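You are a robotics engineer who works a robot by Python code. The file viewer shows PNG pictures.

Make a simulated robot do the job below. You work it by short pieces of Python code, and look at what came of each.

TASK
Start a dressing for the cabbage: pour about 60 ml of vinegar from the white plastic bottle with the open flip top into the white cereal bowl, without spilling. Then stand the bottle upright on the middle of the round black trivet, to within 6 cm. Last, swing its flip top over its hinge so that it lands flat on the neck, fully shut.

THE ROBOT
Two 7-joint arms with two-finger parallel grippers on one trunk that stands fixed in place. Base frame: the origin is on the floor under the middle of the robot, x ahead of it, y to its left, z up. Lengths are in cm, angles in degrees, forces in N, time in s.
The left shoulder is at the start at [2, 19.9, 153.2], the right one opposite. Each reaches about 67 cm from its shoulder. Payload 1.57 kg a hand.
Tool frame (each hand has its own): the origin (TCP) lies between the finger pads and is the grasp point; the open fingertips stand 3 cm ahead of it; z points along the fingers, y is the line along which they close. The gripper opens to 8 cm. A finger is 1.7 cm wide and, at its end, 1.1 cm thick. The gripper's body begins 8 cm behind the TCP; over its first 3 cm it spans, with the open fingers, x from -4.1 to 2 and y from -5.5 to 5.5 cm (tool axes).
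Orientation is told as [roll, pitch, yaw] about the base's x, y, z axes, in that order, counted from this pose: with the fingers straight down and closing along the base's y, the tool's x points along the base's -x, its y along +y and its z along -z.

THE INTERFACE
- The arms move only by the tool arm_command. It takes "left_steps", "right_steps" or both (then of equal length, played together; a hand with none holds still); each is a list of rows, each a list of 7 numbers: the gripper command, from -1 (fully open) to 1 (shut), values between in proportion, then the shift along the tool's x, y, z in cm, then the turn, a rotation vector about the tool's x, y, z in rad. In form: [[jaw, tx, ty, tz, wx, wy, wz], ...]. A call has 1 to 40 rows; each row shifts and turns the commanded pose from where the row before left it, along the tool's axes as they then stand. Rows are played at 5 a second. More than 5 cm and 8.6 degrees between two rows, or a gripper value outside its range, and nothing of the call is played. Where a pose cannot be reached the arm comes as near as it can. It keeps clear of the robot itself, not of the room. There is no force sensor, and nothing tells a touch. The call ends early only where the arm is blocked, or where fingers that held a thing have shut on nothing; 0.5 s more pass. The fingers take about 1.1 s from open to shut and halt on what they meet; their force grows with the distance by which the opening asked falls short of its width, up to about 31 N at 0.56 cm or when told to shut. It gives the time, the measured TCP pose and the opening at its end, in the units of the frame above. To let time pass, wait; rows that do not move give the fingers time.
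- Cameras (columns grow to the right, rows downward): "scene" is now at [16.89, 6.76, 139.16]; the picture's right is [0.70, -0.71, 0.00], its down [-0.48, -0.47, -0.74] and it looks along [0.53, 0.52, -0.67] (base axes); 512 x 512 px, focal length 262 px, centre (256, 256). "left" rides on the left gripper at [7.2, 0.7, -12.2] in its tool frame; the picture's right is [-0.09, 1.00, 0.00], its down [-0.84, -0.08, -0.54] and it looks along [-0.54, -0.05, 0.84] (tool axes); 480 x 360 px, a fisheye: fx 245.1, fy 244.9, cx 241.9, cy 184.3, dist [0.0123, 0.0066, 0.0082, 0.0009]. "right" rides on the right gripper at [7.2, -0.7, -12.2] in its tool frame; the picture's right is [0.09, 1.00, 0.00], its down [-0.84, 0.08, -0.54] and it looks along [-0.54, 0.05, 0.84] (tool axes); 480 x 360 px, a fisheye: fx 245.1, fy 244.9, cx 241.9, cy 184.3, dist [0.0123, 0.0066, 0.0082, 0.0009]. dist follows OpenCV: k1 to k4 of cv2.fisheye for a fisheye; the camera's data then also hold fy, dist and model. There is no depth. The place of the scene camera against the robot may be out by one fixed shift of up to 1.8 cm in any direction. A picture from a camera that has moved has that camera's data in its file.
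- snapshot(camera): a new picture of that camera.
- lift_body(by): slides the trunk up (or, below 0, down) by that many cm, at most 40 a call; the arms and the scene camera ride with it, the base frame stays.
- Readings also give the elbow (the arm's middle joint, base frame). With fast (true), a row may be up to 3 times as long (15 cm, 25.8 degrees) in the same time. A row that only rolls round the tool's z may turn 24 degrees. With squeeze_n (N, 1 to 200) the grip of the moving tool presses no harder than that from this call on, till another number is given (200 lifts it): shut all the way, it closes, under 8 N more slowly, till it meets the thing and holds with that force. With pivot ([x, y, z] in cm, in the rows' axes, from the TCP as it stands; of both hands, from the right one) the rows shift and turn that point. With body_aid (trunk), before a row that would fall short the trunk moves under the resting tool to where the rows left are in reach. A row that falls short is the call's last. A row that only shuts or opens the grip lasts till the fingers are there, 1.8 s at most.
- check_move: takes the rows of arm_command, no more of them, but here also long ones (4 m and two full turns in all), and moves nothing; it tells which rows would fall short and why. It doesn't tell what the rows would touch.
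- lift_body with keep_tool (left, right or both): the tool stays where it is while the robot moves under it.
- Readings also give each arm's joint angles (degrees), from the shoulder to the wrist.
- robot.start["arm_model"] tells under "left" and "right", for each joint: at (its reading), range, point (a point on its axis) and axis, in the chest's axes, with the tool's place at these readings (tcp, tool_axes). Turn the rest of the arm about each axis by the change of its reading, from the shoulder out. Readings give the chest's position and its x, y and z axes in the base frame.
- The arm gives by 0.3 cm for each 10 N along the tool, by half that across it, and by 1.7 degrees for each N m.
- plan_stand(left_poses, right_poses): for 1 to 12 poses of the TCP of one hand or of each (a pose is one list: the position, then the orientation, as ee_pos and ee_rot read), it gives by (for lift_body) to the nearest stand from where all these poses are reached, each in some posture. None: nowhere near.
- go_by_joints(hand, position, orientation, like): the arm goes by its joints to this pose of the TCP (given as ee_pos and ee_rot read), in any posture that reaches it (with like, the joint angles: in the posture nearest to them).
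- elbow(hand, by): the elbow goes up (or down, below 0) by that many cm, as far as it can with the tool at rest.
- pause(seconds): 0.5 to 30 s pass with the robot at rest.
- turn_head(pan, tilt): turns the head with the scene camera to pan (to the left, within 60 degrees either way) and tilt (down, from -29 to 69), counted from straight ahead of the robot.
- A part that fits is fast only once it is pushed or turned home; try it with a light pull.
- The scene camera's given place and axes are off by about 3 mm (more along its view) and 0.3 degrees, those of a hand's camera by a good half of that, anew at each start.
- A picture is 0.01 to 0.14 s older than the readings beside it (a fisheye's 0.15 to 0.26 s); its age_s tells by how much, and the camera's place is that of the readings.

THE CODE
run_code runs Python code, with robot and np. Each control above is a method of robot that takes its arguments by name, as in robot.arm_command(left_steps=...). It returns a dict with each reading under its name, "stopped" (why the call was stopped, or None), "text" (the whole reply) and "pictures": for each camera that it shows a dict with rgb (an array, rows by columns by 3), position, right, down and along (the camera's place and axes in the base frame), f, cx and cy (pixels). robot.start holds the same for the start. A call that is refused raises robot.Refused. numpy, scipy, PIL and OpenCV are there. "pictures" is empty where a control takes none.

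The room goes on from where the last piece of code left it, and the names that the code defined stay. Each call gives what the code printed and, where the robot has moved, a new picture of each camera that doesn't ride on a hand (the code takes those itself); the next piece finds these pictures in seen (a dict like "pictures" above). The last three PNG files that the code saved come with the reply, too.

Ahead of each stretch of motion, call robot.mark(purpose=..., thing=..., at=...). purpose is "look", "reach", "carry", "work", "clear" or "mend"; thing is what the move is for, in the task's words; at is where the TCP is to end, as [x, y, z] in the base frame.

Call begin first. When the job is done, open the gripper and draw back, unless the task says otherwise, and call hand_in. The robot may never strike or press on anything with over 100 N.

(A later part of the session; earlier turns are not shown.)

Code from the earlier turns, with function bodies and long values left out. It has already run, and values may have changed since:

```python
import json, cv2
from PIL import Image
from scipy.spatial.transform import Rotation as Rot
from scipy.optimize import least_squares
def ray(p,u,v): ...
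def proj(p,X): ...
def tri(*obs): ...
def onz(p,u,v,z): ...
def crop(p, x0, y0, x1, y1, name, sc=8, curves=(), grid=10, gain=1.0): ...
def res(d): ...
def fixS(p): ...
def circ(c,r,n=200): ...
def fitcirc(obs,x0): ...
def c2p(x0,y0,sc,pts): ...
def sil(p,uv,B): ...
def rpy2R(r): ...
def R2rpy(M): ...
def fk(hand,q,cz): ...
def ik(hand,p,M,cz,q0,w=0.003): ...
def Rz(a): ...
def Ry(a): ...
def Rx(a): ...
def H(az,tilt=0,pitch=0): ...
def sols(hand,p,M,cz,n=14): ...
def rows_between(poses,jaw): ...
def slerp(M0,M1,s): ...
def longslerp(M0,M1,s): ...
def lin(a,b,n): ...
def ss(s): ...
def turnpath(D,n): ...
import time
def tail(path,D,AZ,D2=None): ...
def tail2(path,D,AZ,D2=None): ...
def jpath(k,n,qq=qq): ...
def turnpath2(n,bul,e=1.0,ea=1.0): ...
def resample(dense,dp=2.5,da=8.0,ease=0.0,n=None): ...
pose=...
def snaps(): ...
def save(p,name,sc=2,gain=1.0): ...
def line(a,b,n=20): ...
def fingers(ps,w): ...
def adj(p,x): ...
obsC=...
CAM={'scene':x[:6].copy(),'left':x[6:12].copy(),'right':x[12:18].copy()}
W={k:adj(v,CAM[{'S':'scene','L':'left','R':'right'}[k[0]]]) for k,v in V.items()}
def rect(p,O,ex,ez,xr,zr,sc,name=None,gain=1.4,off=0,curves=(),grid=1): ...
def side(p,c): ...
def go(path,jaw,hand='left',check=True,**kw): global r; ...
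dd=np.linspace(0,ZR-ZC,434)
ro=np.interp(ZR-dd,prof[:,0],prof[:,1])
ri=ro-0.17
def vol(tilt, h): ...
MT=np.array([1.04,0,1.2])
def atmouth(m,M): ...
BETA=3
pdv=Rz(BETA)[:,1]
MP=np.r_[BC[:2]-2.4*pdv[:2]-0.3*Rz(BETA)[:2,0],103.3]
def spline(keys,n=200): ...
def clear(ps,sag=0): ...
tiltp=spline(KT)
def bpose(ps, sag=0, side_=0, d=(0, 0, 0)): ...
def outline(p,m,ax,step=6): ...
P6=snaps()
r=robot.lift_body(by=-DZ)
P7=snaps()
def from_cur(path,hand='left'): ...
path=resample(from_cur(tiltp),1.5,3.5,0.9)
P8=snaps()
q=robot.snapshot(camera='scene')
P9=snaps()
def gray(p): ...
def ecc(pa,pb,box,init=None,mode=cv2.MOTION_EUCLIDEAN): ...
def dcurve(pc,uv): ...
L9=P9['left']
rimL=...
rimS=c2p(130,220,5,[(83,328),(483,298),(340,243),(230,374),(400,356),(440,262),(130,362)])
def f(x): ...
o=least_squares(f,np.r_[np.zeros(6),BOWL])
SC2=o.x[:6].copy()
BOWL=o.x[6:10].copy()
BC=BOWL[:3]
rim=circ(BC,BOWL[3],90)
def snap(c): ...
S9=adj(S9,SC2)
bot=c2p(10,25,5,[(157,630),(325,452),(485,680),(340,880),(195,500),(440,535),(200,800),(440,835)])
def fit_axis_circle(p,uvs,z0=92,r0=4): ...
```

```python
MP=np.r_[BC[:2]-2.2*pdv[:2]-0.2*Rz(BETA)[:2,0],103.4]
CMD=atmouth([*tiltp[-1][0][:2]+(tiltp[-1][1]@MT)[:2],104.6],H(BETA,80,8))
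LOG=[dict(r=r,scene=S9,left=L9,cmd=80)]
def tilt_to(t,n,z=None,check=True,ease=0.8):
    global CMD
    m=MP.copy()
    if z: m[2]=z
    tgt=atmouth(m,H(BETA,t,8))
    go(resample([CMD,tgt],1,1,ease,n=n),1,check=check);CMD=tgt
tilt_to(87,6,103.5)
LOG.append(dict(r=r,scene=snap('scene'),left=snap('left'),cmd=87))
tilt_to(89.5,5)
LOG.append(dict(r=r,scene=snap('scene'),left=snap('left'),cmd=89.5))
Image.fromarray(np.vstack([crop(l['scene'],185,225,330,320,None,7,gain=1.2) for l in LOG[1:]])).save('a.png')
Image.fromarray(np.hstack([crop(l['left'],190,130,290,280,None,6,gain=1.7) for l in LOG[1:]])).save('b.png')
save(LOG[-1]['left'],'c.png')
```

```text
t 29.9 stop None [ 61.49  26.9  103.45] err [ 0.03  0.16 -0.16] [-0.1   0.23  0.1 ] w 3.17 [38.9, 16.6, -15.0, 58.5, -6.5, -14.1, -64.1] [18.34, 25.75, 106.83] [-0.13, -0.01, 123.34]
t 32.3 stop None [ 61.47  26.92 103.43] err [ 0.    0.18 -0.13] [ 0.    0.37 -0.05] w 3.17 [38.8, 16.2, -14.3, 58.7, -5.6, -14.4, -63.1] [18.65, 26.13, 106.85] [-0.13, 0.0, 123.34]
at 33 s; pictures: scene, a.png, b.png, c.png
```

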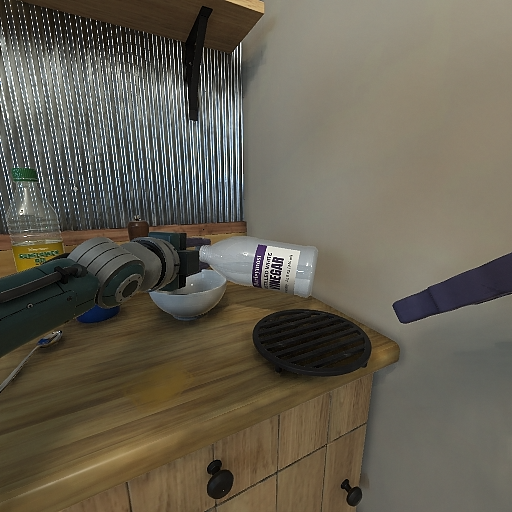

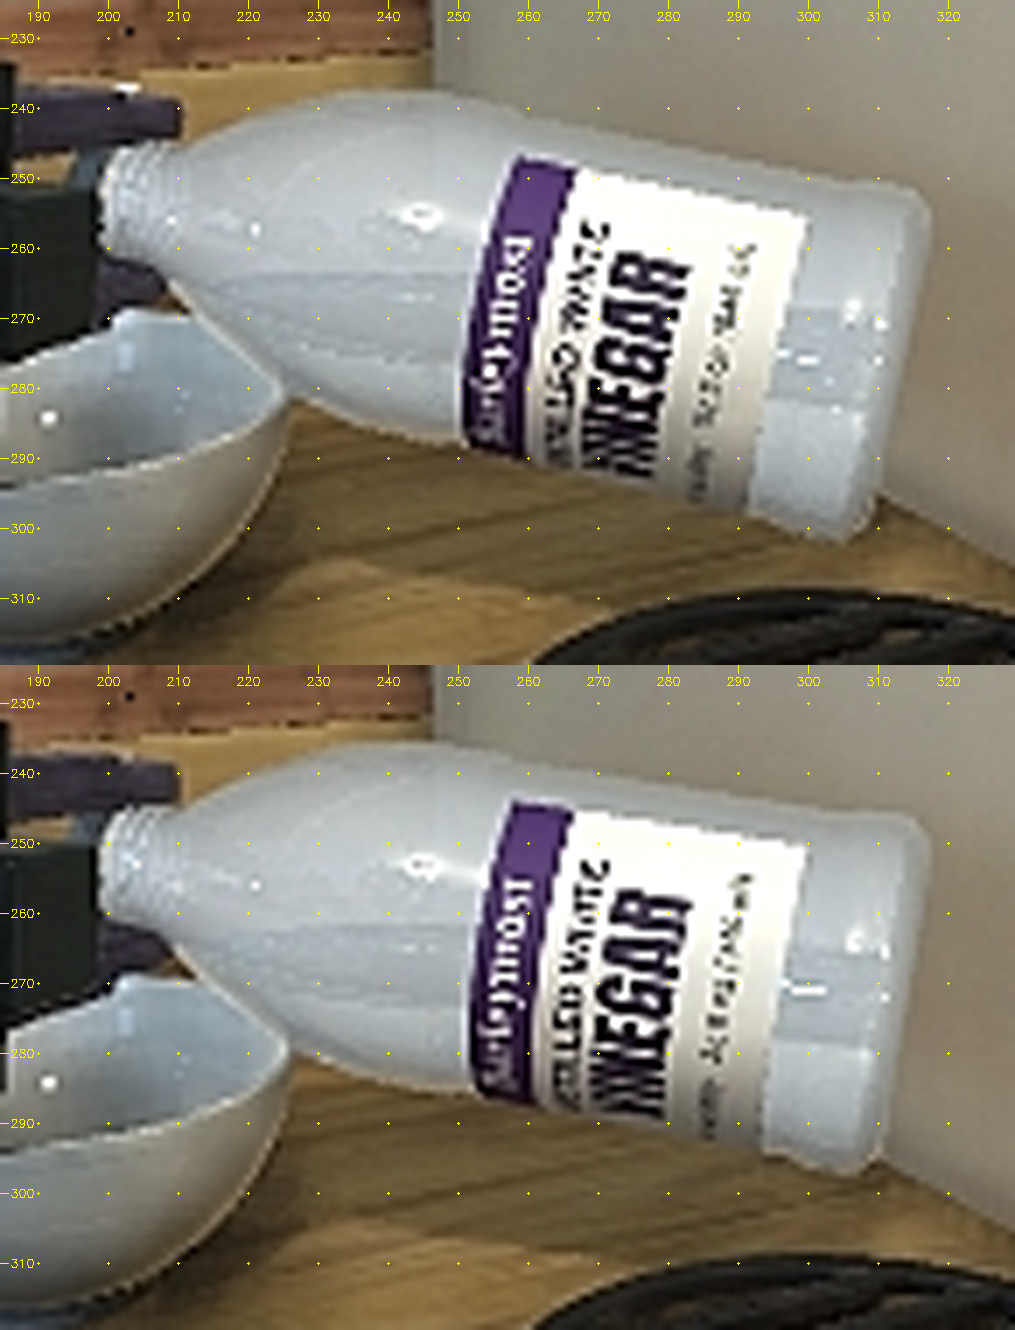

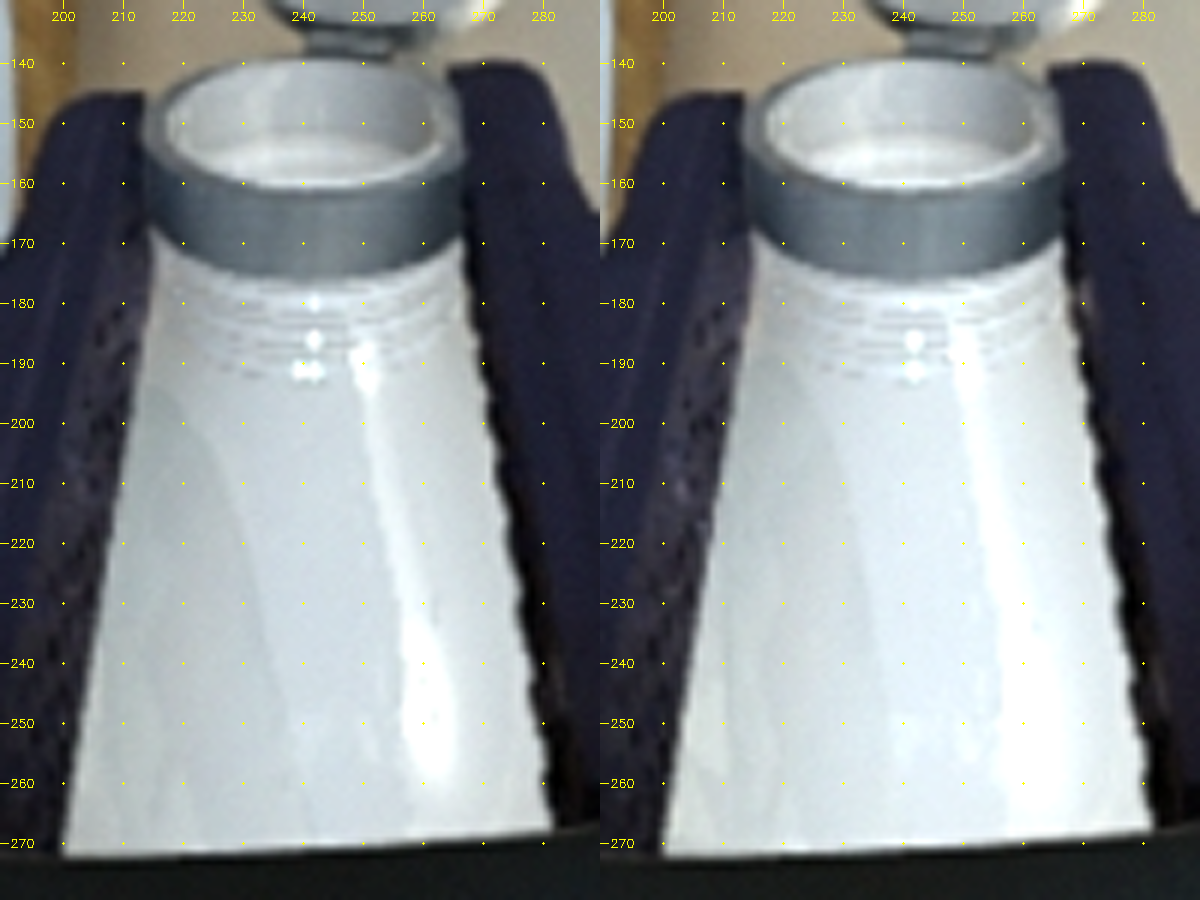

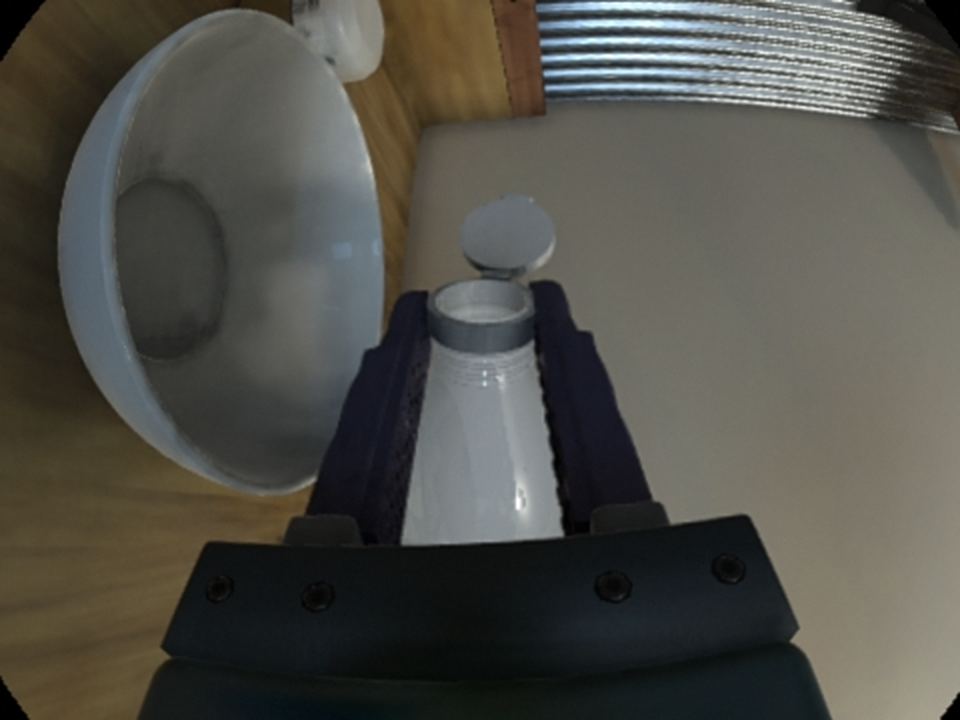

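```python
from scipy.ndimage import map_coordinates, gaussian_filter
LOG.append(dict(r=r,scene=snap('scene'),left=snap('left'),cmd=89.5))
LOG.append(dict(r=r,scene=snap('scene'),left=snap('left'),cmd=89.5))
SREF=dict(S9);SREF['rgb']=LOG[-1]['scene']['rgb']
for l in LOG: print('static',ecc(SREF,l['scene'],(250,315,380,380),mode=cv2.MOTION_TRANSLATION)[1][:,2].round(2))
# fit the reference pose to the silhouette
silp=c2p(185,225,7,[(x,y-665) for x,y in [(200,798),(260,768),(330,748),(400,742),(470,747),(600,772),(700,786),(800,802),(885,812),(200,975),(240,1015),(330,1070),(400,1090),(520,1105),(620,1120),(720,1140),(840,1174),(927,880),(912,980),(893,1100)]])
mR,aR=bpose(pose(r),5.2)
ex=Rz(BETA)[:,0];ez=np.array([0,0,1.])
def silres(p,m,ax,uvs):
    out=[]
    for uv in uvs:
        o_,d_=ray(p,*uv);t=np.linspace(-8,8,161)+((m-10*ax-o_)@d_);X=o_+t[:,None]*d_-m
        d=-X@ax;rr=np.linalg.norm(X+d[:,None]*ax,axis=1)
        out.append(np.maximum(rr-np.interp(d,dd,ro),d-dd[-1]).min())
    return np.array(out)
def mv(x,m,a): return m+x[0]*pdv+x[1]*ez,Rot.from_rotvec(-ex*np.radians(x[2])).apply(a)
o=least_squares(lambda x:silres(SREF,*mv(x,mR,aR),silp),np.zeros(3));print(o.x,o.fun.round(2))
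mR,aR=mv(o.x,mR,aR);TR=np.degrees(np.arccos(aR[2]));print('ref tilt',TR,mR)
def hit(p,uv,m,ax):
    o_,d_=ray(p,*uv);t=np.linspace(-8,8,321)+((m-10*ax-o_)@d_);X=o_+t[:,None]*d_-m
    d=-X@ax;s=np.linalg.norm(X+d[:,None]*ax,axis=1)-np.interp(d,dd,ro)
    return m+X[np.argmax(s<0) if s.min()<0 else np.argmin(s)]
mask=np.zeros((512,512),np.uint8)
for poly in ([(256,242),(301,248),(298,260),(292,294),(250,287),(253,258)],[(212,240),(226,235),(243,233.5),(243,239),(228,240),(214,246)],[(229,277),(250,281),(250,289),(229,285)],[(200,241),(208,241),(208,247),(200,247)],[(200,259),(208,260),(208,266),(200,264)]):
    cv2.fillPoly(mask,[np.array(poly).round().astype(np.int32)],1)
vv,uu=np.nonzero(mask);X3=np.array([hit(SREF,uv,mR,aR) for uv in zip(uu,vv)])-mR
gref=gaussian_filter(gray(SREF),0.9)[vv,uu]
def samp(g,uv): return map_coordinates(g,[uv[:,1],uv[:,0]],order=1,mode='nearest')
def track(p,x0):
    g0=gray(p);g=cv2.GaussianBlur(g0,(0,0),0.9)
    def f(x):
        X=mR+x[0]*pdv+x[1]*ez+X3@Rot.from_rotvec(-ex*np.radians(x[2])).as_matrix().T
        s=samp(g,proj(SREF,X));return (s-s.mean())/s.std()-(gref-gref.mean())/gref.std()
    x=np.array(x0,float)
    ts=np.arange(-2.5,2.6,.5);x[2]+=ts[np.argmin([(f(x+[0,0,t])**2).sum() for t in ts])]
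    for it in range(10):
        f0=f(x);J=np.array([(f(x+e)-f(x-e))/0.1 for e in np.eye(3)*0.05]).T;dx=np.linalg.lstsq(J,-f0,rcond=None)[0];x+=dx
        if abs(dx).max()<0.003:break
    m,a=mv(x,mR,aR);tl=np.degrees(np.arccos(a[2]))
    u=ez-a[2]*a;u/=np.linalg.norm(u);w=np.cross(a,u);w*=np.sign(w@ex)
    hs=np.arange(-5.5,-0.3,0.025);h0=hs[np.argmin([abs(vol(tl,h)-290) for h in hs[::4]])*4];hs=h0+np.arange(-.7,.7,.02)
    g=cv2.GaussianBlur(g0,(0,0),0.6);res=[]
    for d,sg in ((np.linspace(19.0,20.8,12),-1),(np.linspace(6,10.5,24),-1),(np.linspace(5.5,9.3,24),1)):
        q=np.interp(d,dd,ri);y=(hs[:,None]+d*a[2])/u[2];xw=sg*np.sqrt(np.maximum(q*q-y*y,0))
        X=m-d[None,:,None]*a+y[...,None]*u+xw[...,None]*w;uv=proj(SREF,X.reshape(-1,3))
        s=np.clip(-sg*(samp(g,uv+[0,.9])-samp(g,uv-[0,.9])),-15,25).reshape(y.shape).mean(1)
        j=np.argmax(s);k=np.clip(s-0.6*s[j],0,None)*(abs(hs-hs[j])<.25);res.append((hs*k).sum()/k.sum())
    return x,tl,np.array(res),np.array([vol(tl,h) for h in res]),f0.std()
for l,dz in zip(LOG,(1.2,0,0,0,0)):
    t=time.time();x,tl,hh,vs,e=track(l['scene'],[0,dz,l['cmd']-89.5]);print(l['cmd'],x.round(2),round(tl,2),hh.round(2),vs.round(),round(e,2),round(time.time()-t,3))
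```

```text
static [249.94 315.02]
static [250.   315.04]
static [250.   315.02]
static [249.99 315.02]
static [249.99 315.02]
[-0.48751274 -0.03144044  0.09874557] [-0.08 -0.02 -0.07 -0.08 -0.06 -0.04 -0.02 -0.04 -0.12 -0.17 -0.07 -0.01 -0.01 -0.05 -0.15 -0.13 -0.   -0.1  -0.08 -0.05]
ref tilt 84.44952638130636 [ 62.63530715  27.53691988 103.33393346]
80 [-0.1   1.34 -9.69] 74.76 [-4.47 -4.16 -4.16] [310. 349. 349.] 0.16 0.018
87 [ 0.03  0.07 -2.65] 81.8 [-2.7 -2.5 -2.7] [331. 359. 332.] 0.13 0.014
89.5 [ 0.01 -0.01  0.03] 84.48 [-2.01 -1.95 -2.23] [344. 352. 314.] 0.04 0.009
89.5 [-0.  0.  0.] 84.45 [-1.99 -1.93 -2.24] [348. 355. 312.] 0.01 0.007
89.5 [-0. -0.  0.] 84.45 [-1.99 -1.94 -2.24] [347. 355. 312.] 0.0 0.007
at 33 s; pictures: none, as the robot has not moved
```

```python
EDG=((np.linspace(19.0,20.6,12),-1),(np.linspace(17.6,19.8,14),1),(np.linspace(6,10.5,24),-1),(np.linspace(5.5,9.0,24),1))
def edgepts(m,a,hs,d,sg):
    u=ez-a[2]*a;u/=np.linalg.norm(u);w=np.cross(a,u);w*=np.sign(w@ex)
    q=np.interp(d,dd,ri);y=(np.atleast_1d(hs)[:,None]+d*a[2])/u[2];xw=sg*np.sqrt(np.maximum(q*q-y*y,0))
    return m-d[None,:,None]*a+y[...,None]*u+xw[...,None]*w
def level(p,x,Vg=300,win=.7):
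    m,a=mv(x,mR,aR);tl=np.degrees(np.arccos(a[2]))
    hs=np.arange(-5.5,0,0.1);h0=np.interp(Vg,[vol(tl,h) for h in hs],hs);hs=h0+np.arange(-win,win,.02)
    g=gray(p);g=cv2.GaussianBlur(np.minimum(g,cv2.medianBlur(g,5)+6),(0,0),0.6);res=[];pk=[]
    for d,sg in EDG:
        X=edgepts(m,a,hs,d,sg);uv=proj(SREF,X.reshape(-1,3))
        s=np.clip(-sg*(samp(g,uv+[0,.9])-samp(g,uv-[0,.9])),-15,25).reshape(X.shape[:2]).mean(1)
        j=np.argmax(s);k=np.clip(s-0.6*s[j],0,None)*(abs(hs-hs[j])<.25);res.append((hs*k).sum()/(k.sum()+1e-9));pk.append(s[j])
    return np.array(res),np.array([vol(tl,h) for h in res]),np.array(pk)
ims=[]
for l,dz in zip(LOG,(1.2,0,0,0,0)):
    x,tl,*_=track(l['scene'],[0,dz,l['cmd']-89.5]);hh,vs,pk=level(l['scene'],x,330);print(round(tl,2),hh.round(2),vs.round(),vs.mean().round(),pk.round(1))
    m,a=mv(x,mR,aR);pp=dict(SREF);pp['rgb']=l['scene']['rgb']
    ims.append(crop(pp,195,250,325,300,None,8,curves=[np.vstack([edgepts(m,a,h,d,sg)[0] for h,(d,sg) in zip(hh,EDG)])],gain=1.3,grid=0))
VREF=vs.copy()
Image.fromarray(np.vstack([ims[0],ims[1],ims[4]])).save('a.png')
```

```text
74.76 [-4.47 -4.38 -4.2  -4.15] [310. 321. 344. 351.] 332.0 [15.4  6.3  7.4 15.8]
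81.8 [-2.71 -2.96 -2.54 -2.69] [330. 297. 353. 332.] 328.0 [15.6 11.8  3.  12.8]
84.48 [-2.01 -2.11 -1.97 -2.23] [344. 329. 350. 314.] 334.0 [16.4 11.9  3.6 13.4]
84.45 [-1.99 -2.11 -1.95 -2.24] [348. 331. 353. 312.] 336.0 [16.4 13.5  3.4 12.5]
84.45 [-1.99 -2.11 -1.95 -2.24] [347. 331. 352. 313.] 336.0 [16.5 13.5  3.5 12.5]
at 33 s; pictures: a.png
```

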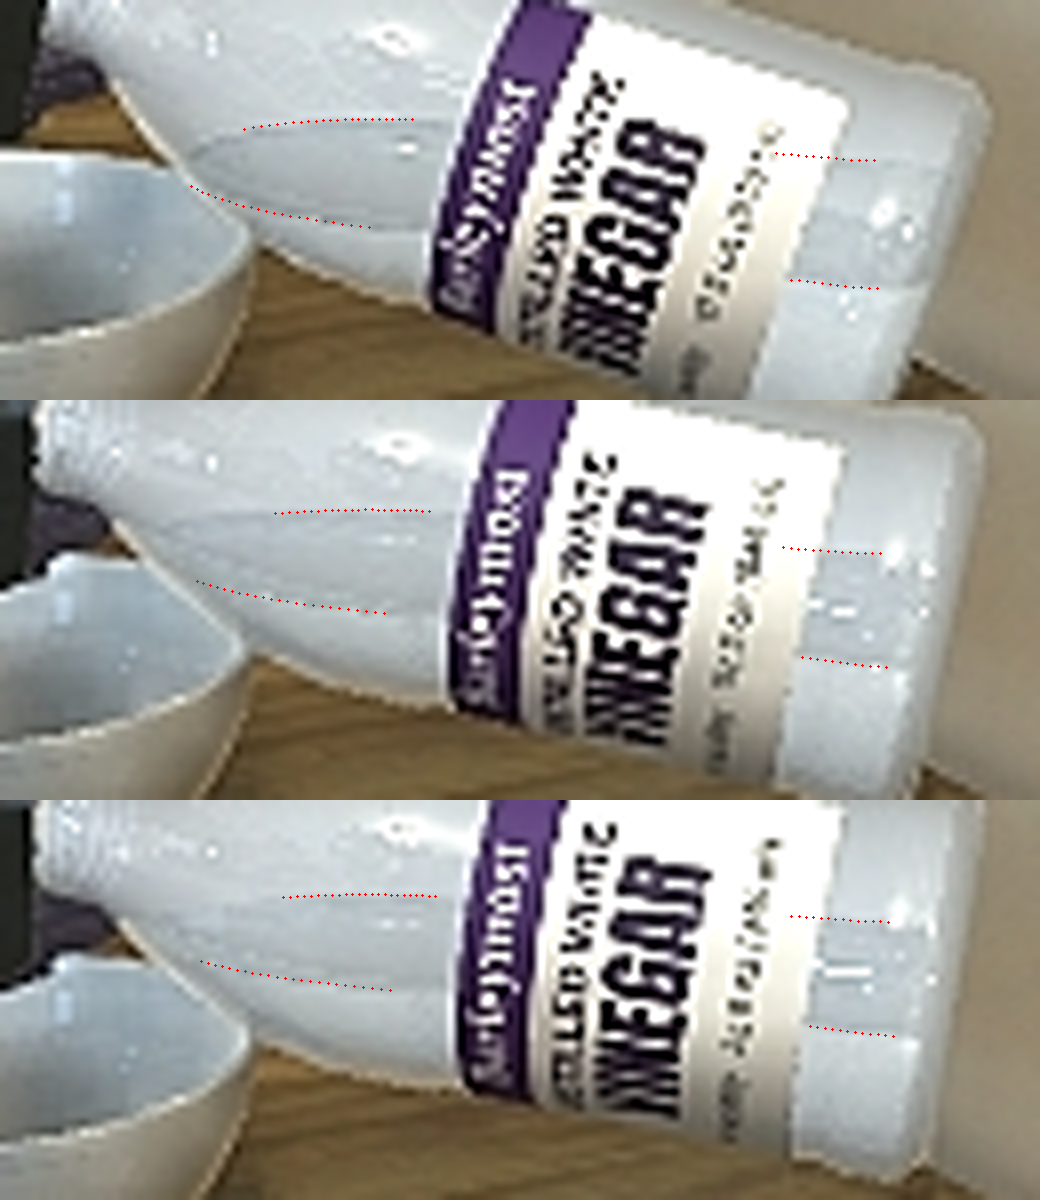

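```python
VA=334.0
FR=[];XS=np.zeros(3);CT=89.5;PP=0.0
def meas(left=True):
    global XS,PP
    p=snap('scene');t=time.time()
    x,tl,_,_,e=track(p,XS);hh,vs,pk=level(p,x,VA-PP-8,0.6);XS=x;PP=VA-vs.mean()
    d=dict(t=t,cmd=CT,tl=tl,P=PP,vs=vs,hh=hh,scene=p,e=e,x=x)
    if left: d['left']=snap('left')
    FR.append(d);print(len(FR)-1,round(t-T0,2),CT,'tilt',round(tl,2),'h',hh.mean().round(2),'P',round(PP,1),vs.round(),pk.round(),round(e,2));return d
def step(t,n,ease=0.8):
    global CT,XS
    tilt_to(t,n,check=False,ease=ease);XS=XS+[0,0,t-CT];CT=t
T0=time.time()
try:
    step(94.0,6)
    for i in range(6):
        d=meas()
        if d['P']>35 or d['e']>0.4: break
finally:
    step(89.5,4)
meas()
print(robot.snapshot(camera='left')['text'])
fs=FR[:-1]
Image.fromarray(np.vstack([np.hstack([crop(d['left'],20,0,290,250,None,2,gain=1.7,grid=0) for d in pair]) for pair in ((fs[0],fs[len(fs)//2]),(fs[-1],FR[-1]))])).save('a.png')
crop(fs[-1]['scene'],130,220,350,370,'b.png',5,gain=1.3,grid=0)
```

```text
t 35.3 stop None [ 61.49  26.7  103.57] err [ 0.01 -0.04 -0.07] [-0.33  0.14 -0.06] w 3.17 [38.7, 15.7, -13.2, 59.0, -3.9, -14.5, -61.4] [18.4, 25.75, 106.87] [-0.13, -0.01, 123.34]
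0 23.41 94.0 tilt 89.06 h -1.02 P -9.5 [361. 338. 355. 321.] [14. 10.  9. 14.] 0.15
1 27.87 94.0 tilt 89.06 h -1.03 P -7.8 [358. 336. 352. 321.] [14. 12.  9. 15.] 0.15
2 29.48 94.0 tilt 89.06 h -1.03 P -7.8 [358. 336. 352. 321.] [14. 12.  9. 15.] 0.15
3 30.99 94.0 tilt 89.06 h -1.02 P -8.2 [358. 336. 353. 321.] [14. 12.  9. 14.] 0.15
4 32.53 94.0 tilt 89.06 h -1.03 P -7.8 [358. 335. 353. 321.] [14. 12.  9. 15.] 0.15
5 34.13 94.0 tilt 89.06 h -1.03 P -7.9 [358. 336. 353. 321.] [14. 12.  9. 15.] 0.15
t 37.1 stop None [ 61.41  26.8  103.51] err [-0.06  0.06 -0.05] [ 0.1   0.14 -0.22] w 3.17 [38.8, 16.5, -14.6, 59.0, -5.4, -14.7, -62.8] [18.47, 26.14, 106.76] [-0.13, -0.01, 123.34]
6 45.38 89.5 tilt 84.54 h -2.05 P -1.8 [352. 322. 356. 313.] [16. 12.  5. 13.] 0.09
taken
at 38 s; pictures: scene, a.png, b.png
```

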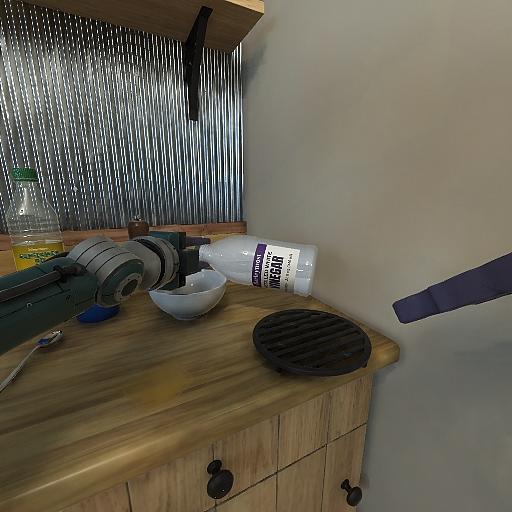

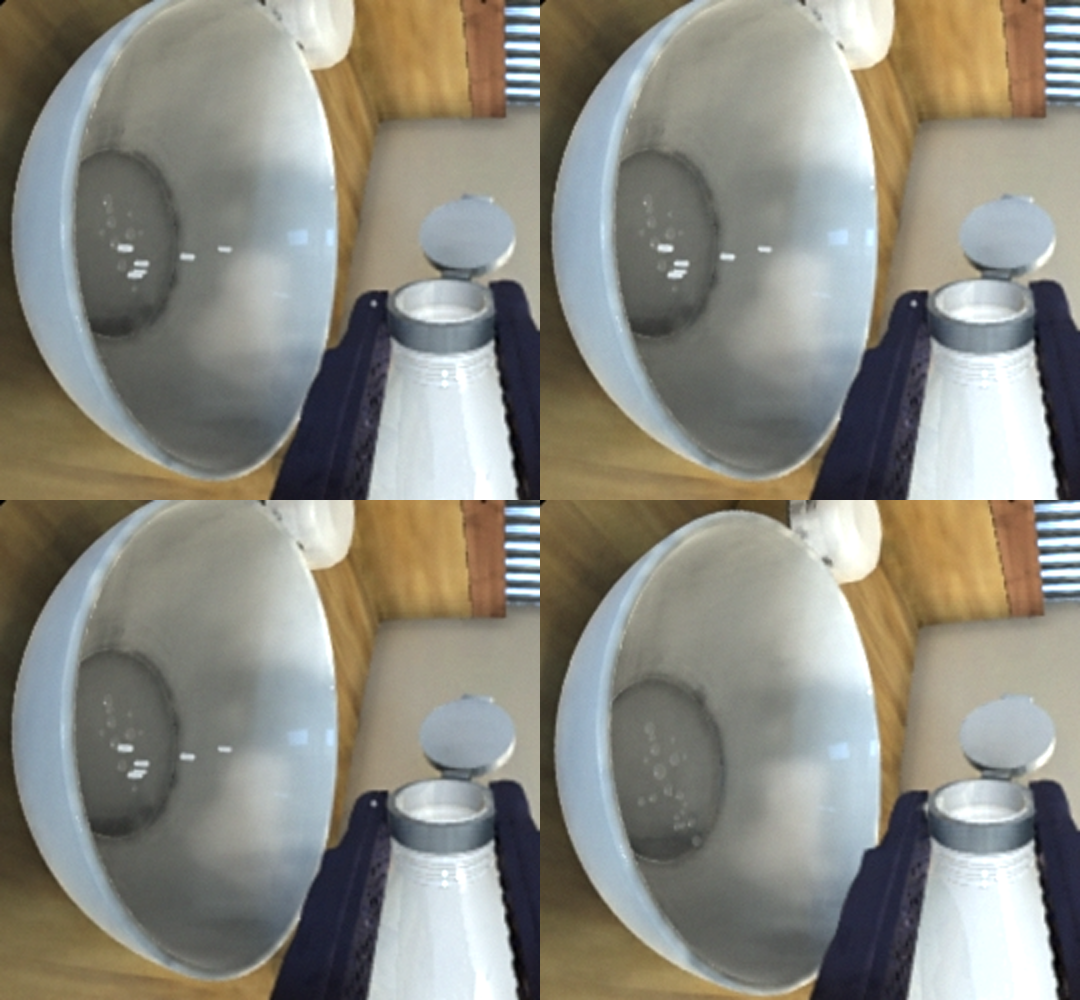

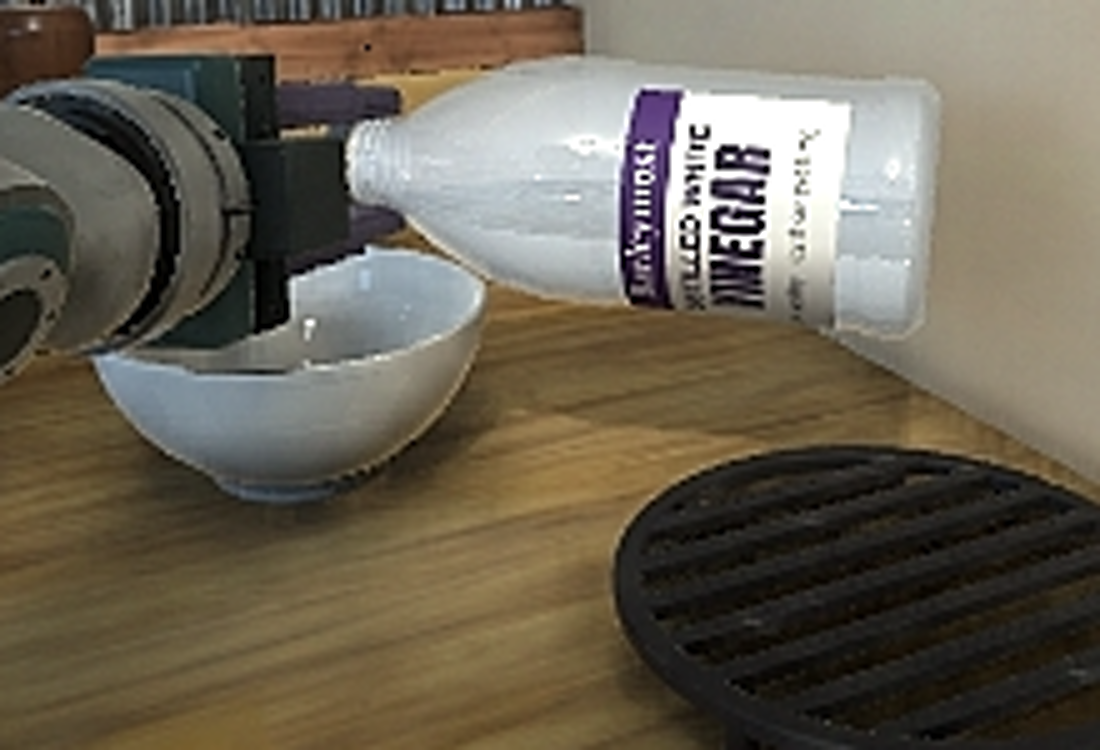

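```python
step(94.3,6);meas()
for i in range(5):
    r=robot.pause(seconds=0.7);print('time',r['time_s']);d=meas();d['ts']=r['time_s']
    if d['P']>18: break
fs=FR[7:]
Image.fromarray(np.hstack([crop(d['left'],45,40,155,200,None,4,gain=2,grid=0) for d in (FR[6],fs[len(fs)//2],fs[-1])])).save('a.png')
save(fs[-1]['left'],'b.png',2,1.5)
```

```text
t 39.4 stop None [ 61.52  26.87 103.74] err [0.04 0.13 0.1 ] [-0.22  0.01  0.06] w 3.17 [38.8, 16.2, -13.8, 59.1, -3.4, -14.6, -61.0] [18.43, 25.85, 106.99] [-0.13, -0.01, 123.34]
7 80.1 94.3 tilt 89.23 h -1.08 P 5.4 [367. 273. 357. 317.] [14. 11.  9. 13.] 0.15
time 41.0
8 88.16 94.3 tilt 89.23 h -1.08 P 5.6 [362. 273. 353. 326.] [13. 11.  9. 13.] 0.15
time 41.7
9 92.48 94.3 tilt 89.22 h -1.09 P 5.6 [361. 274. 353. 326.] [14. 12.  8. 13.] 0.15
time 42.4
10 97.17 94.3 tilt 89.23 h -1.08 P 5.1 [362. 274. 353. 326.] [13. 12.  8. 13.] 0.15
time 43.1
11 102.64 94.3 tilt 89.23 h -1.08 P 5.0 [363. 274. 353. 326.] [13. 11.  9. 13.] 0.15
time 43.8
12 108.26 94.3 tilt 89.24 h -1.08 P 4.7 [363. 274. 353. 326.] [13. 11.  9. 13.] 0.15
at 44 s; pictures: scene, a.png, b.png
```

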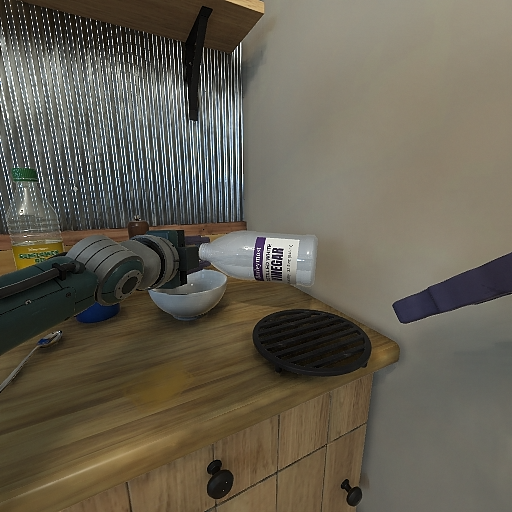

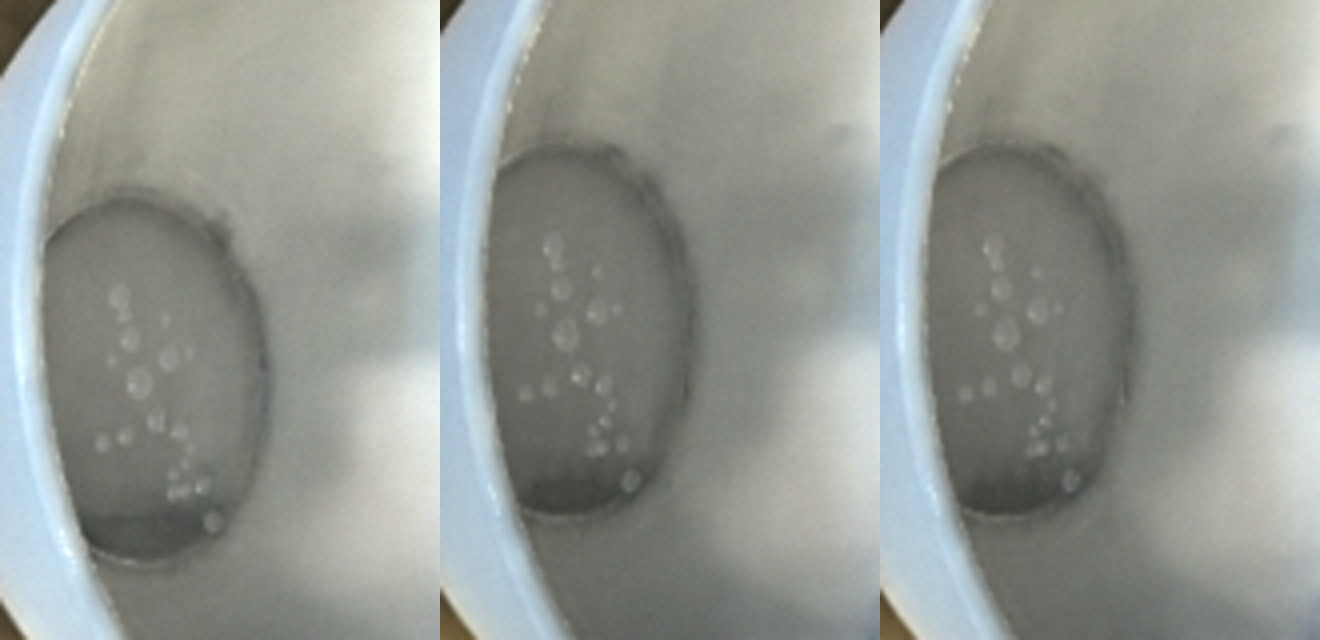

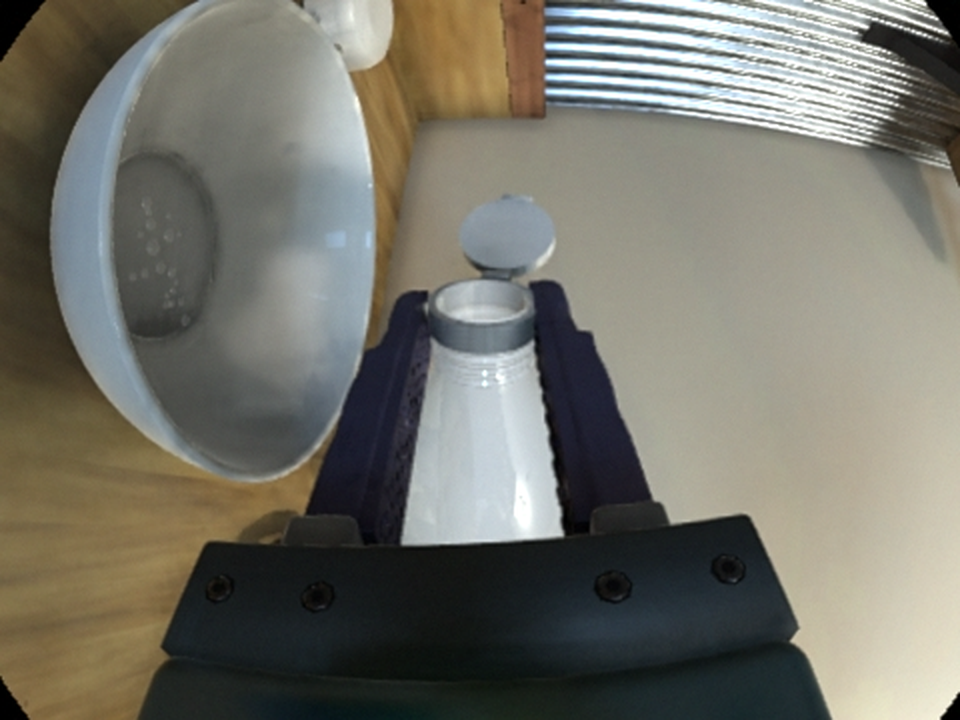

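```python
VB=np.array([363,340,353,326.]);WT=np.array([.4,0,.25,.35]);PP=1;VA=350
def meas(left=True):
    global XS,PP
    p=snap('scene')
    x,tl,_,_,e=track(p,XS);hh,vs,pk=level(p,x,VA-PP-10,0.5);XS=x;PP=1+(VB-vs)@WT
    d=dict(t=r['time_s'],cmd=CT,tl=tl,P=PP,vs=vs,hh=hh,scene=p,e=e,x=x,r=r)
    if left: d['left']=snap('left')
    FR.append(d);print(len(FR)-1,d['t'],CT,'tilt',round(tl,2),'h',(hh@WT).round(2),'P',round(PP,1),(VB-vs).round(),pk.round(),round(e,2));return d
def show(fs):
    Image.fromarray(np.hstack([crop(d['left'],45,30,235,210,None,3,gain=2,grid=0) for d in fs])).save('a.png')
    crop(fs[-1]['scene'],130,220,350,340,'b.png',5,gain=1.3,grid=0)
step(95.3,3);d=meas()
for i in range(2):
    if d['P']>25: break
    r=robot.pause(seconds=0.8);d=meas()
show(FR[-3:])
```

```text
t 44.7 stop None [ 61.43  26.89 103.54] err [-0.05  0.15 -0.12] [-0.17  0.33 -0.2 ] w 3.17 [38.8, 15.4, -12.7, 58.9, -3.8, -14.7, -60.6] [18.4, 25.61, 106.79] [-0.13, -0.01, 123.34]
13 44.7 95.3 tilt 90.57 h -0.67 P 1.5 [-3. 34. -3.  8.] [11. 18. 11. 14.] 0.15
14 46.8 95.3 tilt 90.52 h -0.71 P 5.0 [-3. 34.  6. 10.] [11. 18. 10. 14.] 0.15
15 48.8 95.3 tilt 90.53 h -0.71 P 6.4 [-2. 33.  6. 14.] [12. 18. 10. 14.] 0.15
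at 50 s; pictures: scene, a.png, b.png
```

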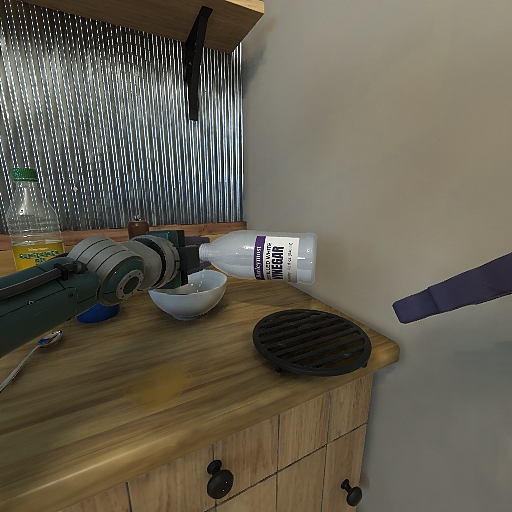

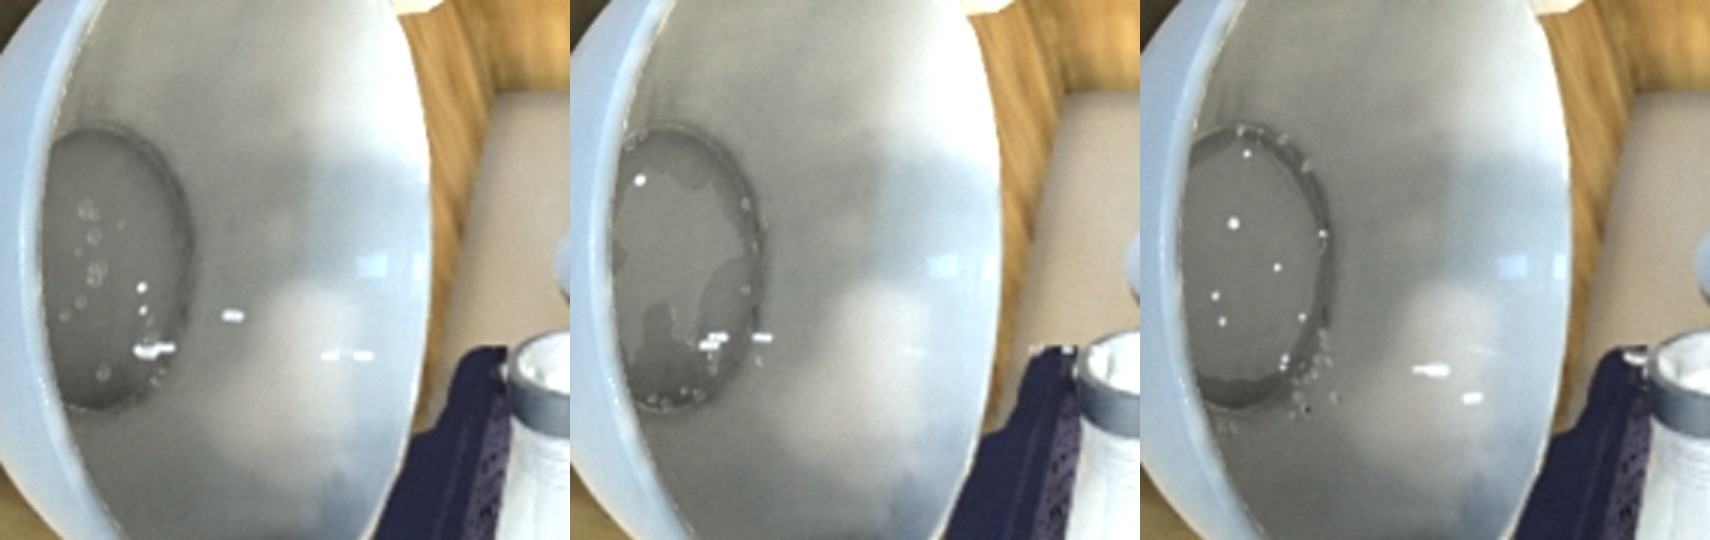

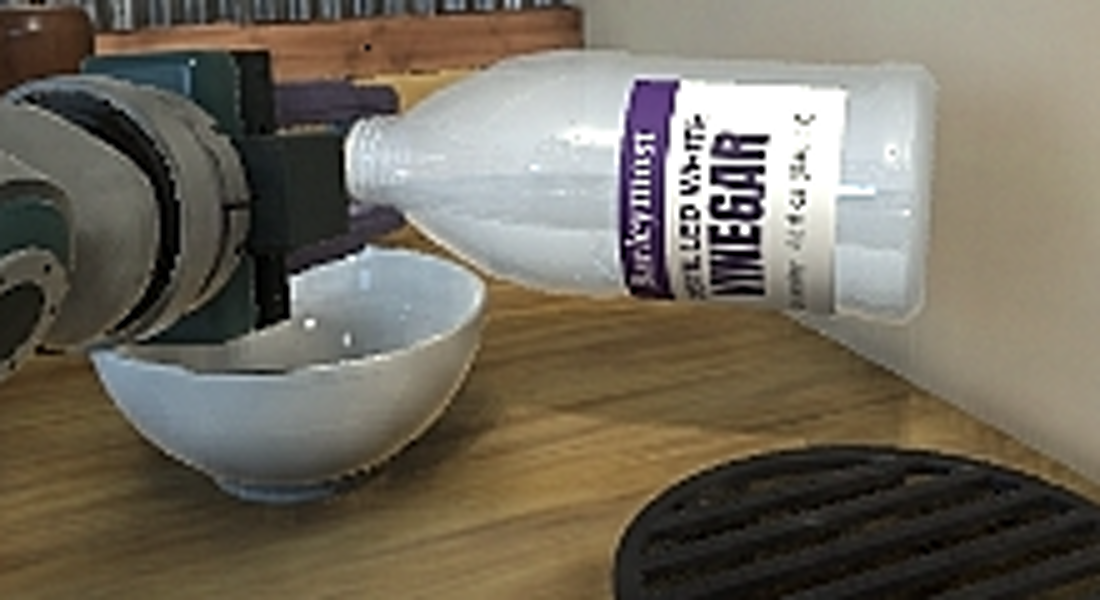

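```python
MP[:2]+=0.6*pdv[:2]
n0=len(FR)
try:
    step(96.5,3);d=meas()
    for i in range(8):
        if d['P']>34 or d['e']>0.4: break
        r=robot.pause(seconds=0.5);d=meas()
finally:
    step(93.8,3)
r=robot.pause(seconds=0.7);meas()
show([FR[n0+1],FR[-2],FR[-1]])
crop(FR[-1]['left'],20,0,200,250,'c.png',5,gain=2)
```

```text
t 54.5 stop None [ 61.47  27.36 103.66] err [ 0.02  0.01 -0.02] [ 0.02  0.28 -0.1 ] w 3.17 [39.0, 16.8, -13.7, 58.7, -1.6, -14.4, -60.1] [18.47, 26.13, 107.18] [-0.13, 0.0, 123.34]
16 54.5 96.5 tilt 91.68 h -0.5 P 10.7 [ 2. 19. 15. 14.] [11. 16. 10. 13.] 0.15
17 56.2 96.5 tilt 91.68 h -0.56 P 19.3 [12. 22. 20. 24.] [10. 17.  8. 13.] 0.15
18 58.0 96.5 tilt 91.68 h -0.61 P 26.9 [23. 23. 25. 30.] [ 8. 15.  8. 14.] 0.15
19 59.8 96.5 tilt 91.7 h -0.64 P 31.7 [28. 31. 30. 34.] [ 7. 13.  8. 13.] 0.15
20 61.5 96.5 tilt 91.7 h -0.67 P 36.2 [36. 29. 32. 37.] [ 6. 10.  8. 12.] 0.15
t 63.8 stop None [ 61.45  27.34 103.67] err [ 0.   -0.    0.03] [-0.02  0.02 -0.34] w 3.17 [39.0, 17.4, -14.7, 58.9, -2.2, -14.4, -60.8] [18.5, 26.47, 107.01] [-0.13, -0.01, 123.34]
21 64.8 93.8 tilt 89.06 h -1.28 P 43.2 [41. 66. 40. 45.] [10. 12.  6. 11.] 0.13
at 65 s; pictures: scene, a.png, b.png, c.png
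```

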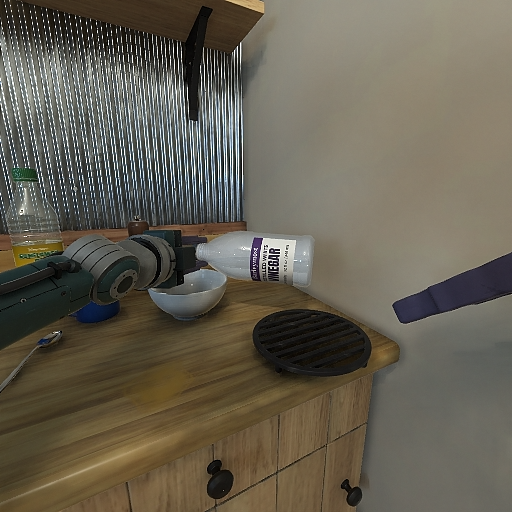

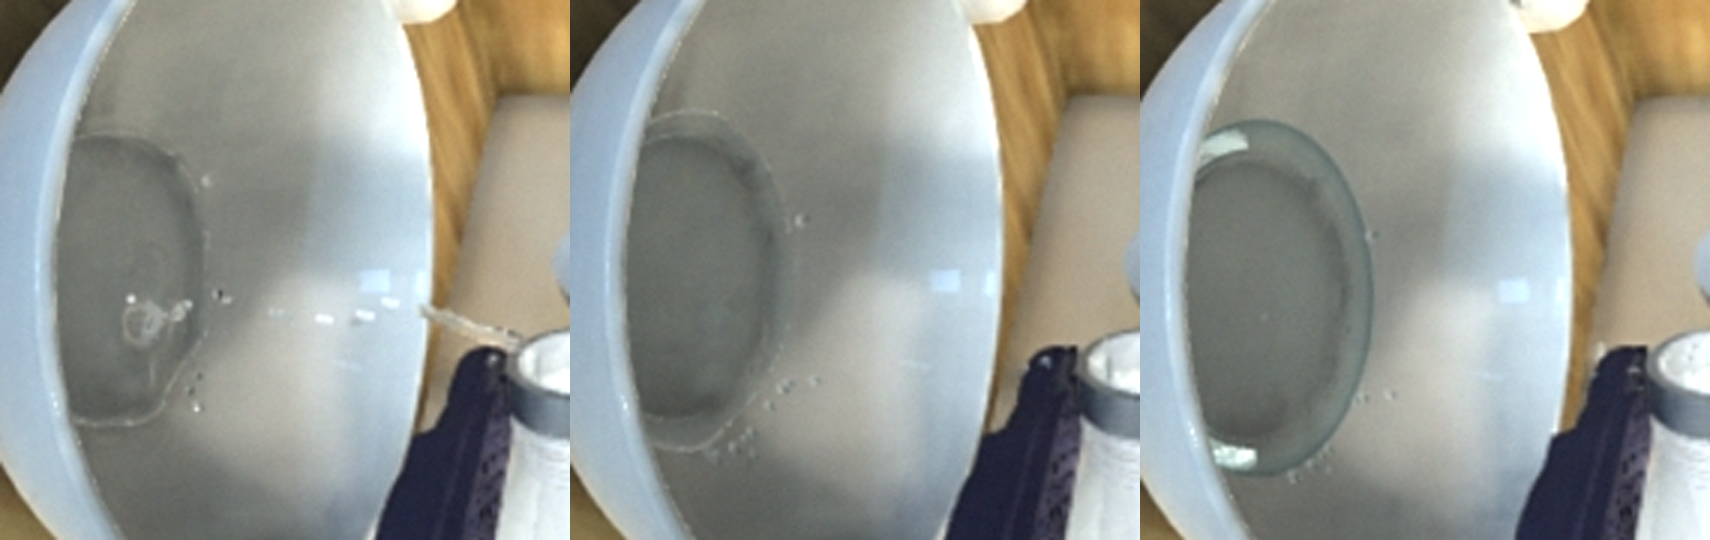

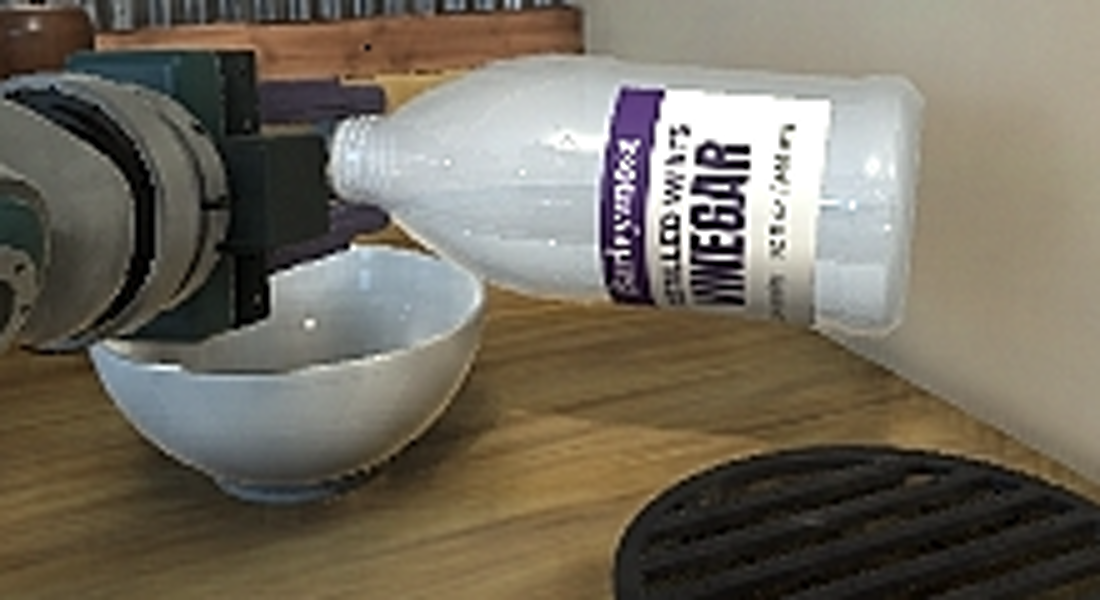

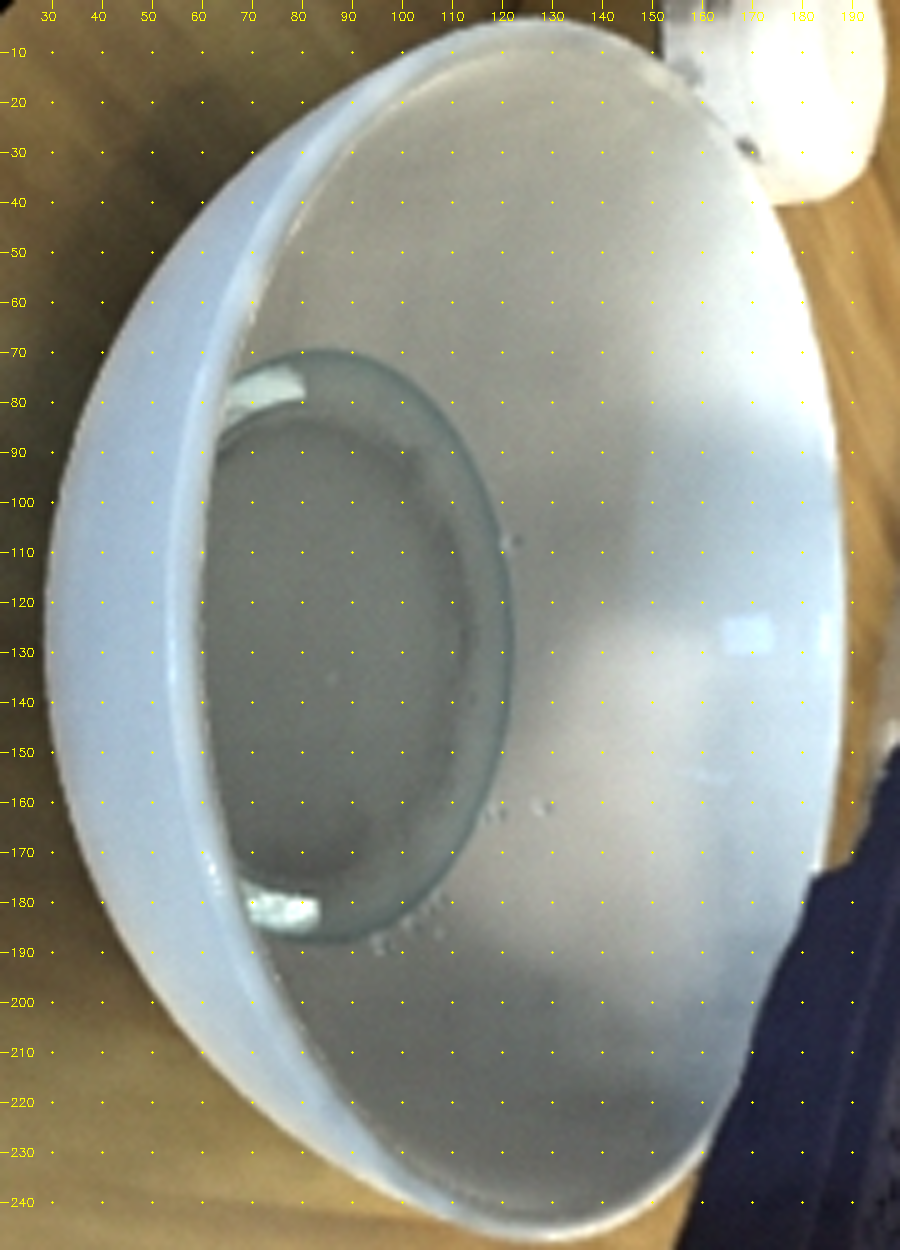

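```python
Lq=FR[-1]['left']
pool=c2p(20,0,5,[(240,370),(320,349),(400,376),(470,455),(505,560),(514,660),(497,790),(455,880),(400,930),(330,945),(262,930)])
bot2=c2p(20,0,5,[(222,445),(305,415),(400,455),(455,545),(478,640),(455,770),(400,850),(305,888),(245,872)])
a=fit_axis_circle(Lq,pool);b=fit_axis_circle(Lq,bot2);print(a,b)
def frustum(a,b): return np.pi*(a[0]-b[0])*(a[1]**2+a[1]*b[1]+b[1]**2)/3
print(frustum(a[0],b[0]))
# height of the bowl's floor, from the first drops seen in two views
crop(Lq,20,0,200,250,'a.png',4,curves=[circ([*BC[:2],a[0][0]],a[0][1],80),circ([*BC[:2],b[0][0]],b[0][1],80),rim],gain=2)
```

```text
(array([92.55,  4.38]), array([-0.8, -1.8, -2.1, -1.3, -0.9, -0.3,  1.2,  2.2,  2.3,  1. ,  0.7])) (array([92.14,  3.56]), array([-0.8, -2.9, -2.2, -0.6,  1.5,  1.6,  0.9,  1.2,  2. ]))
20.373048240550833
at 65 s; pictures: a.png
```

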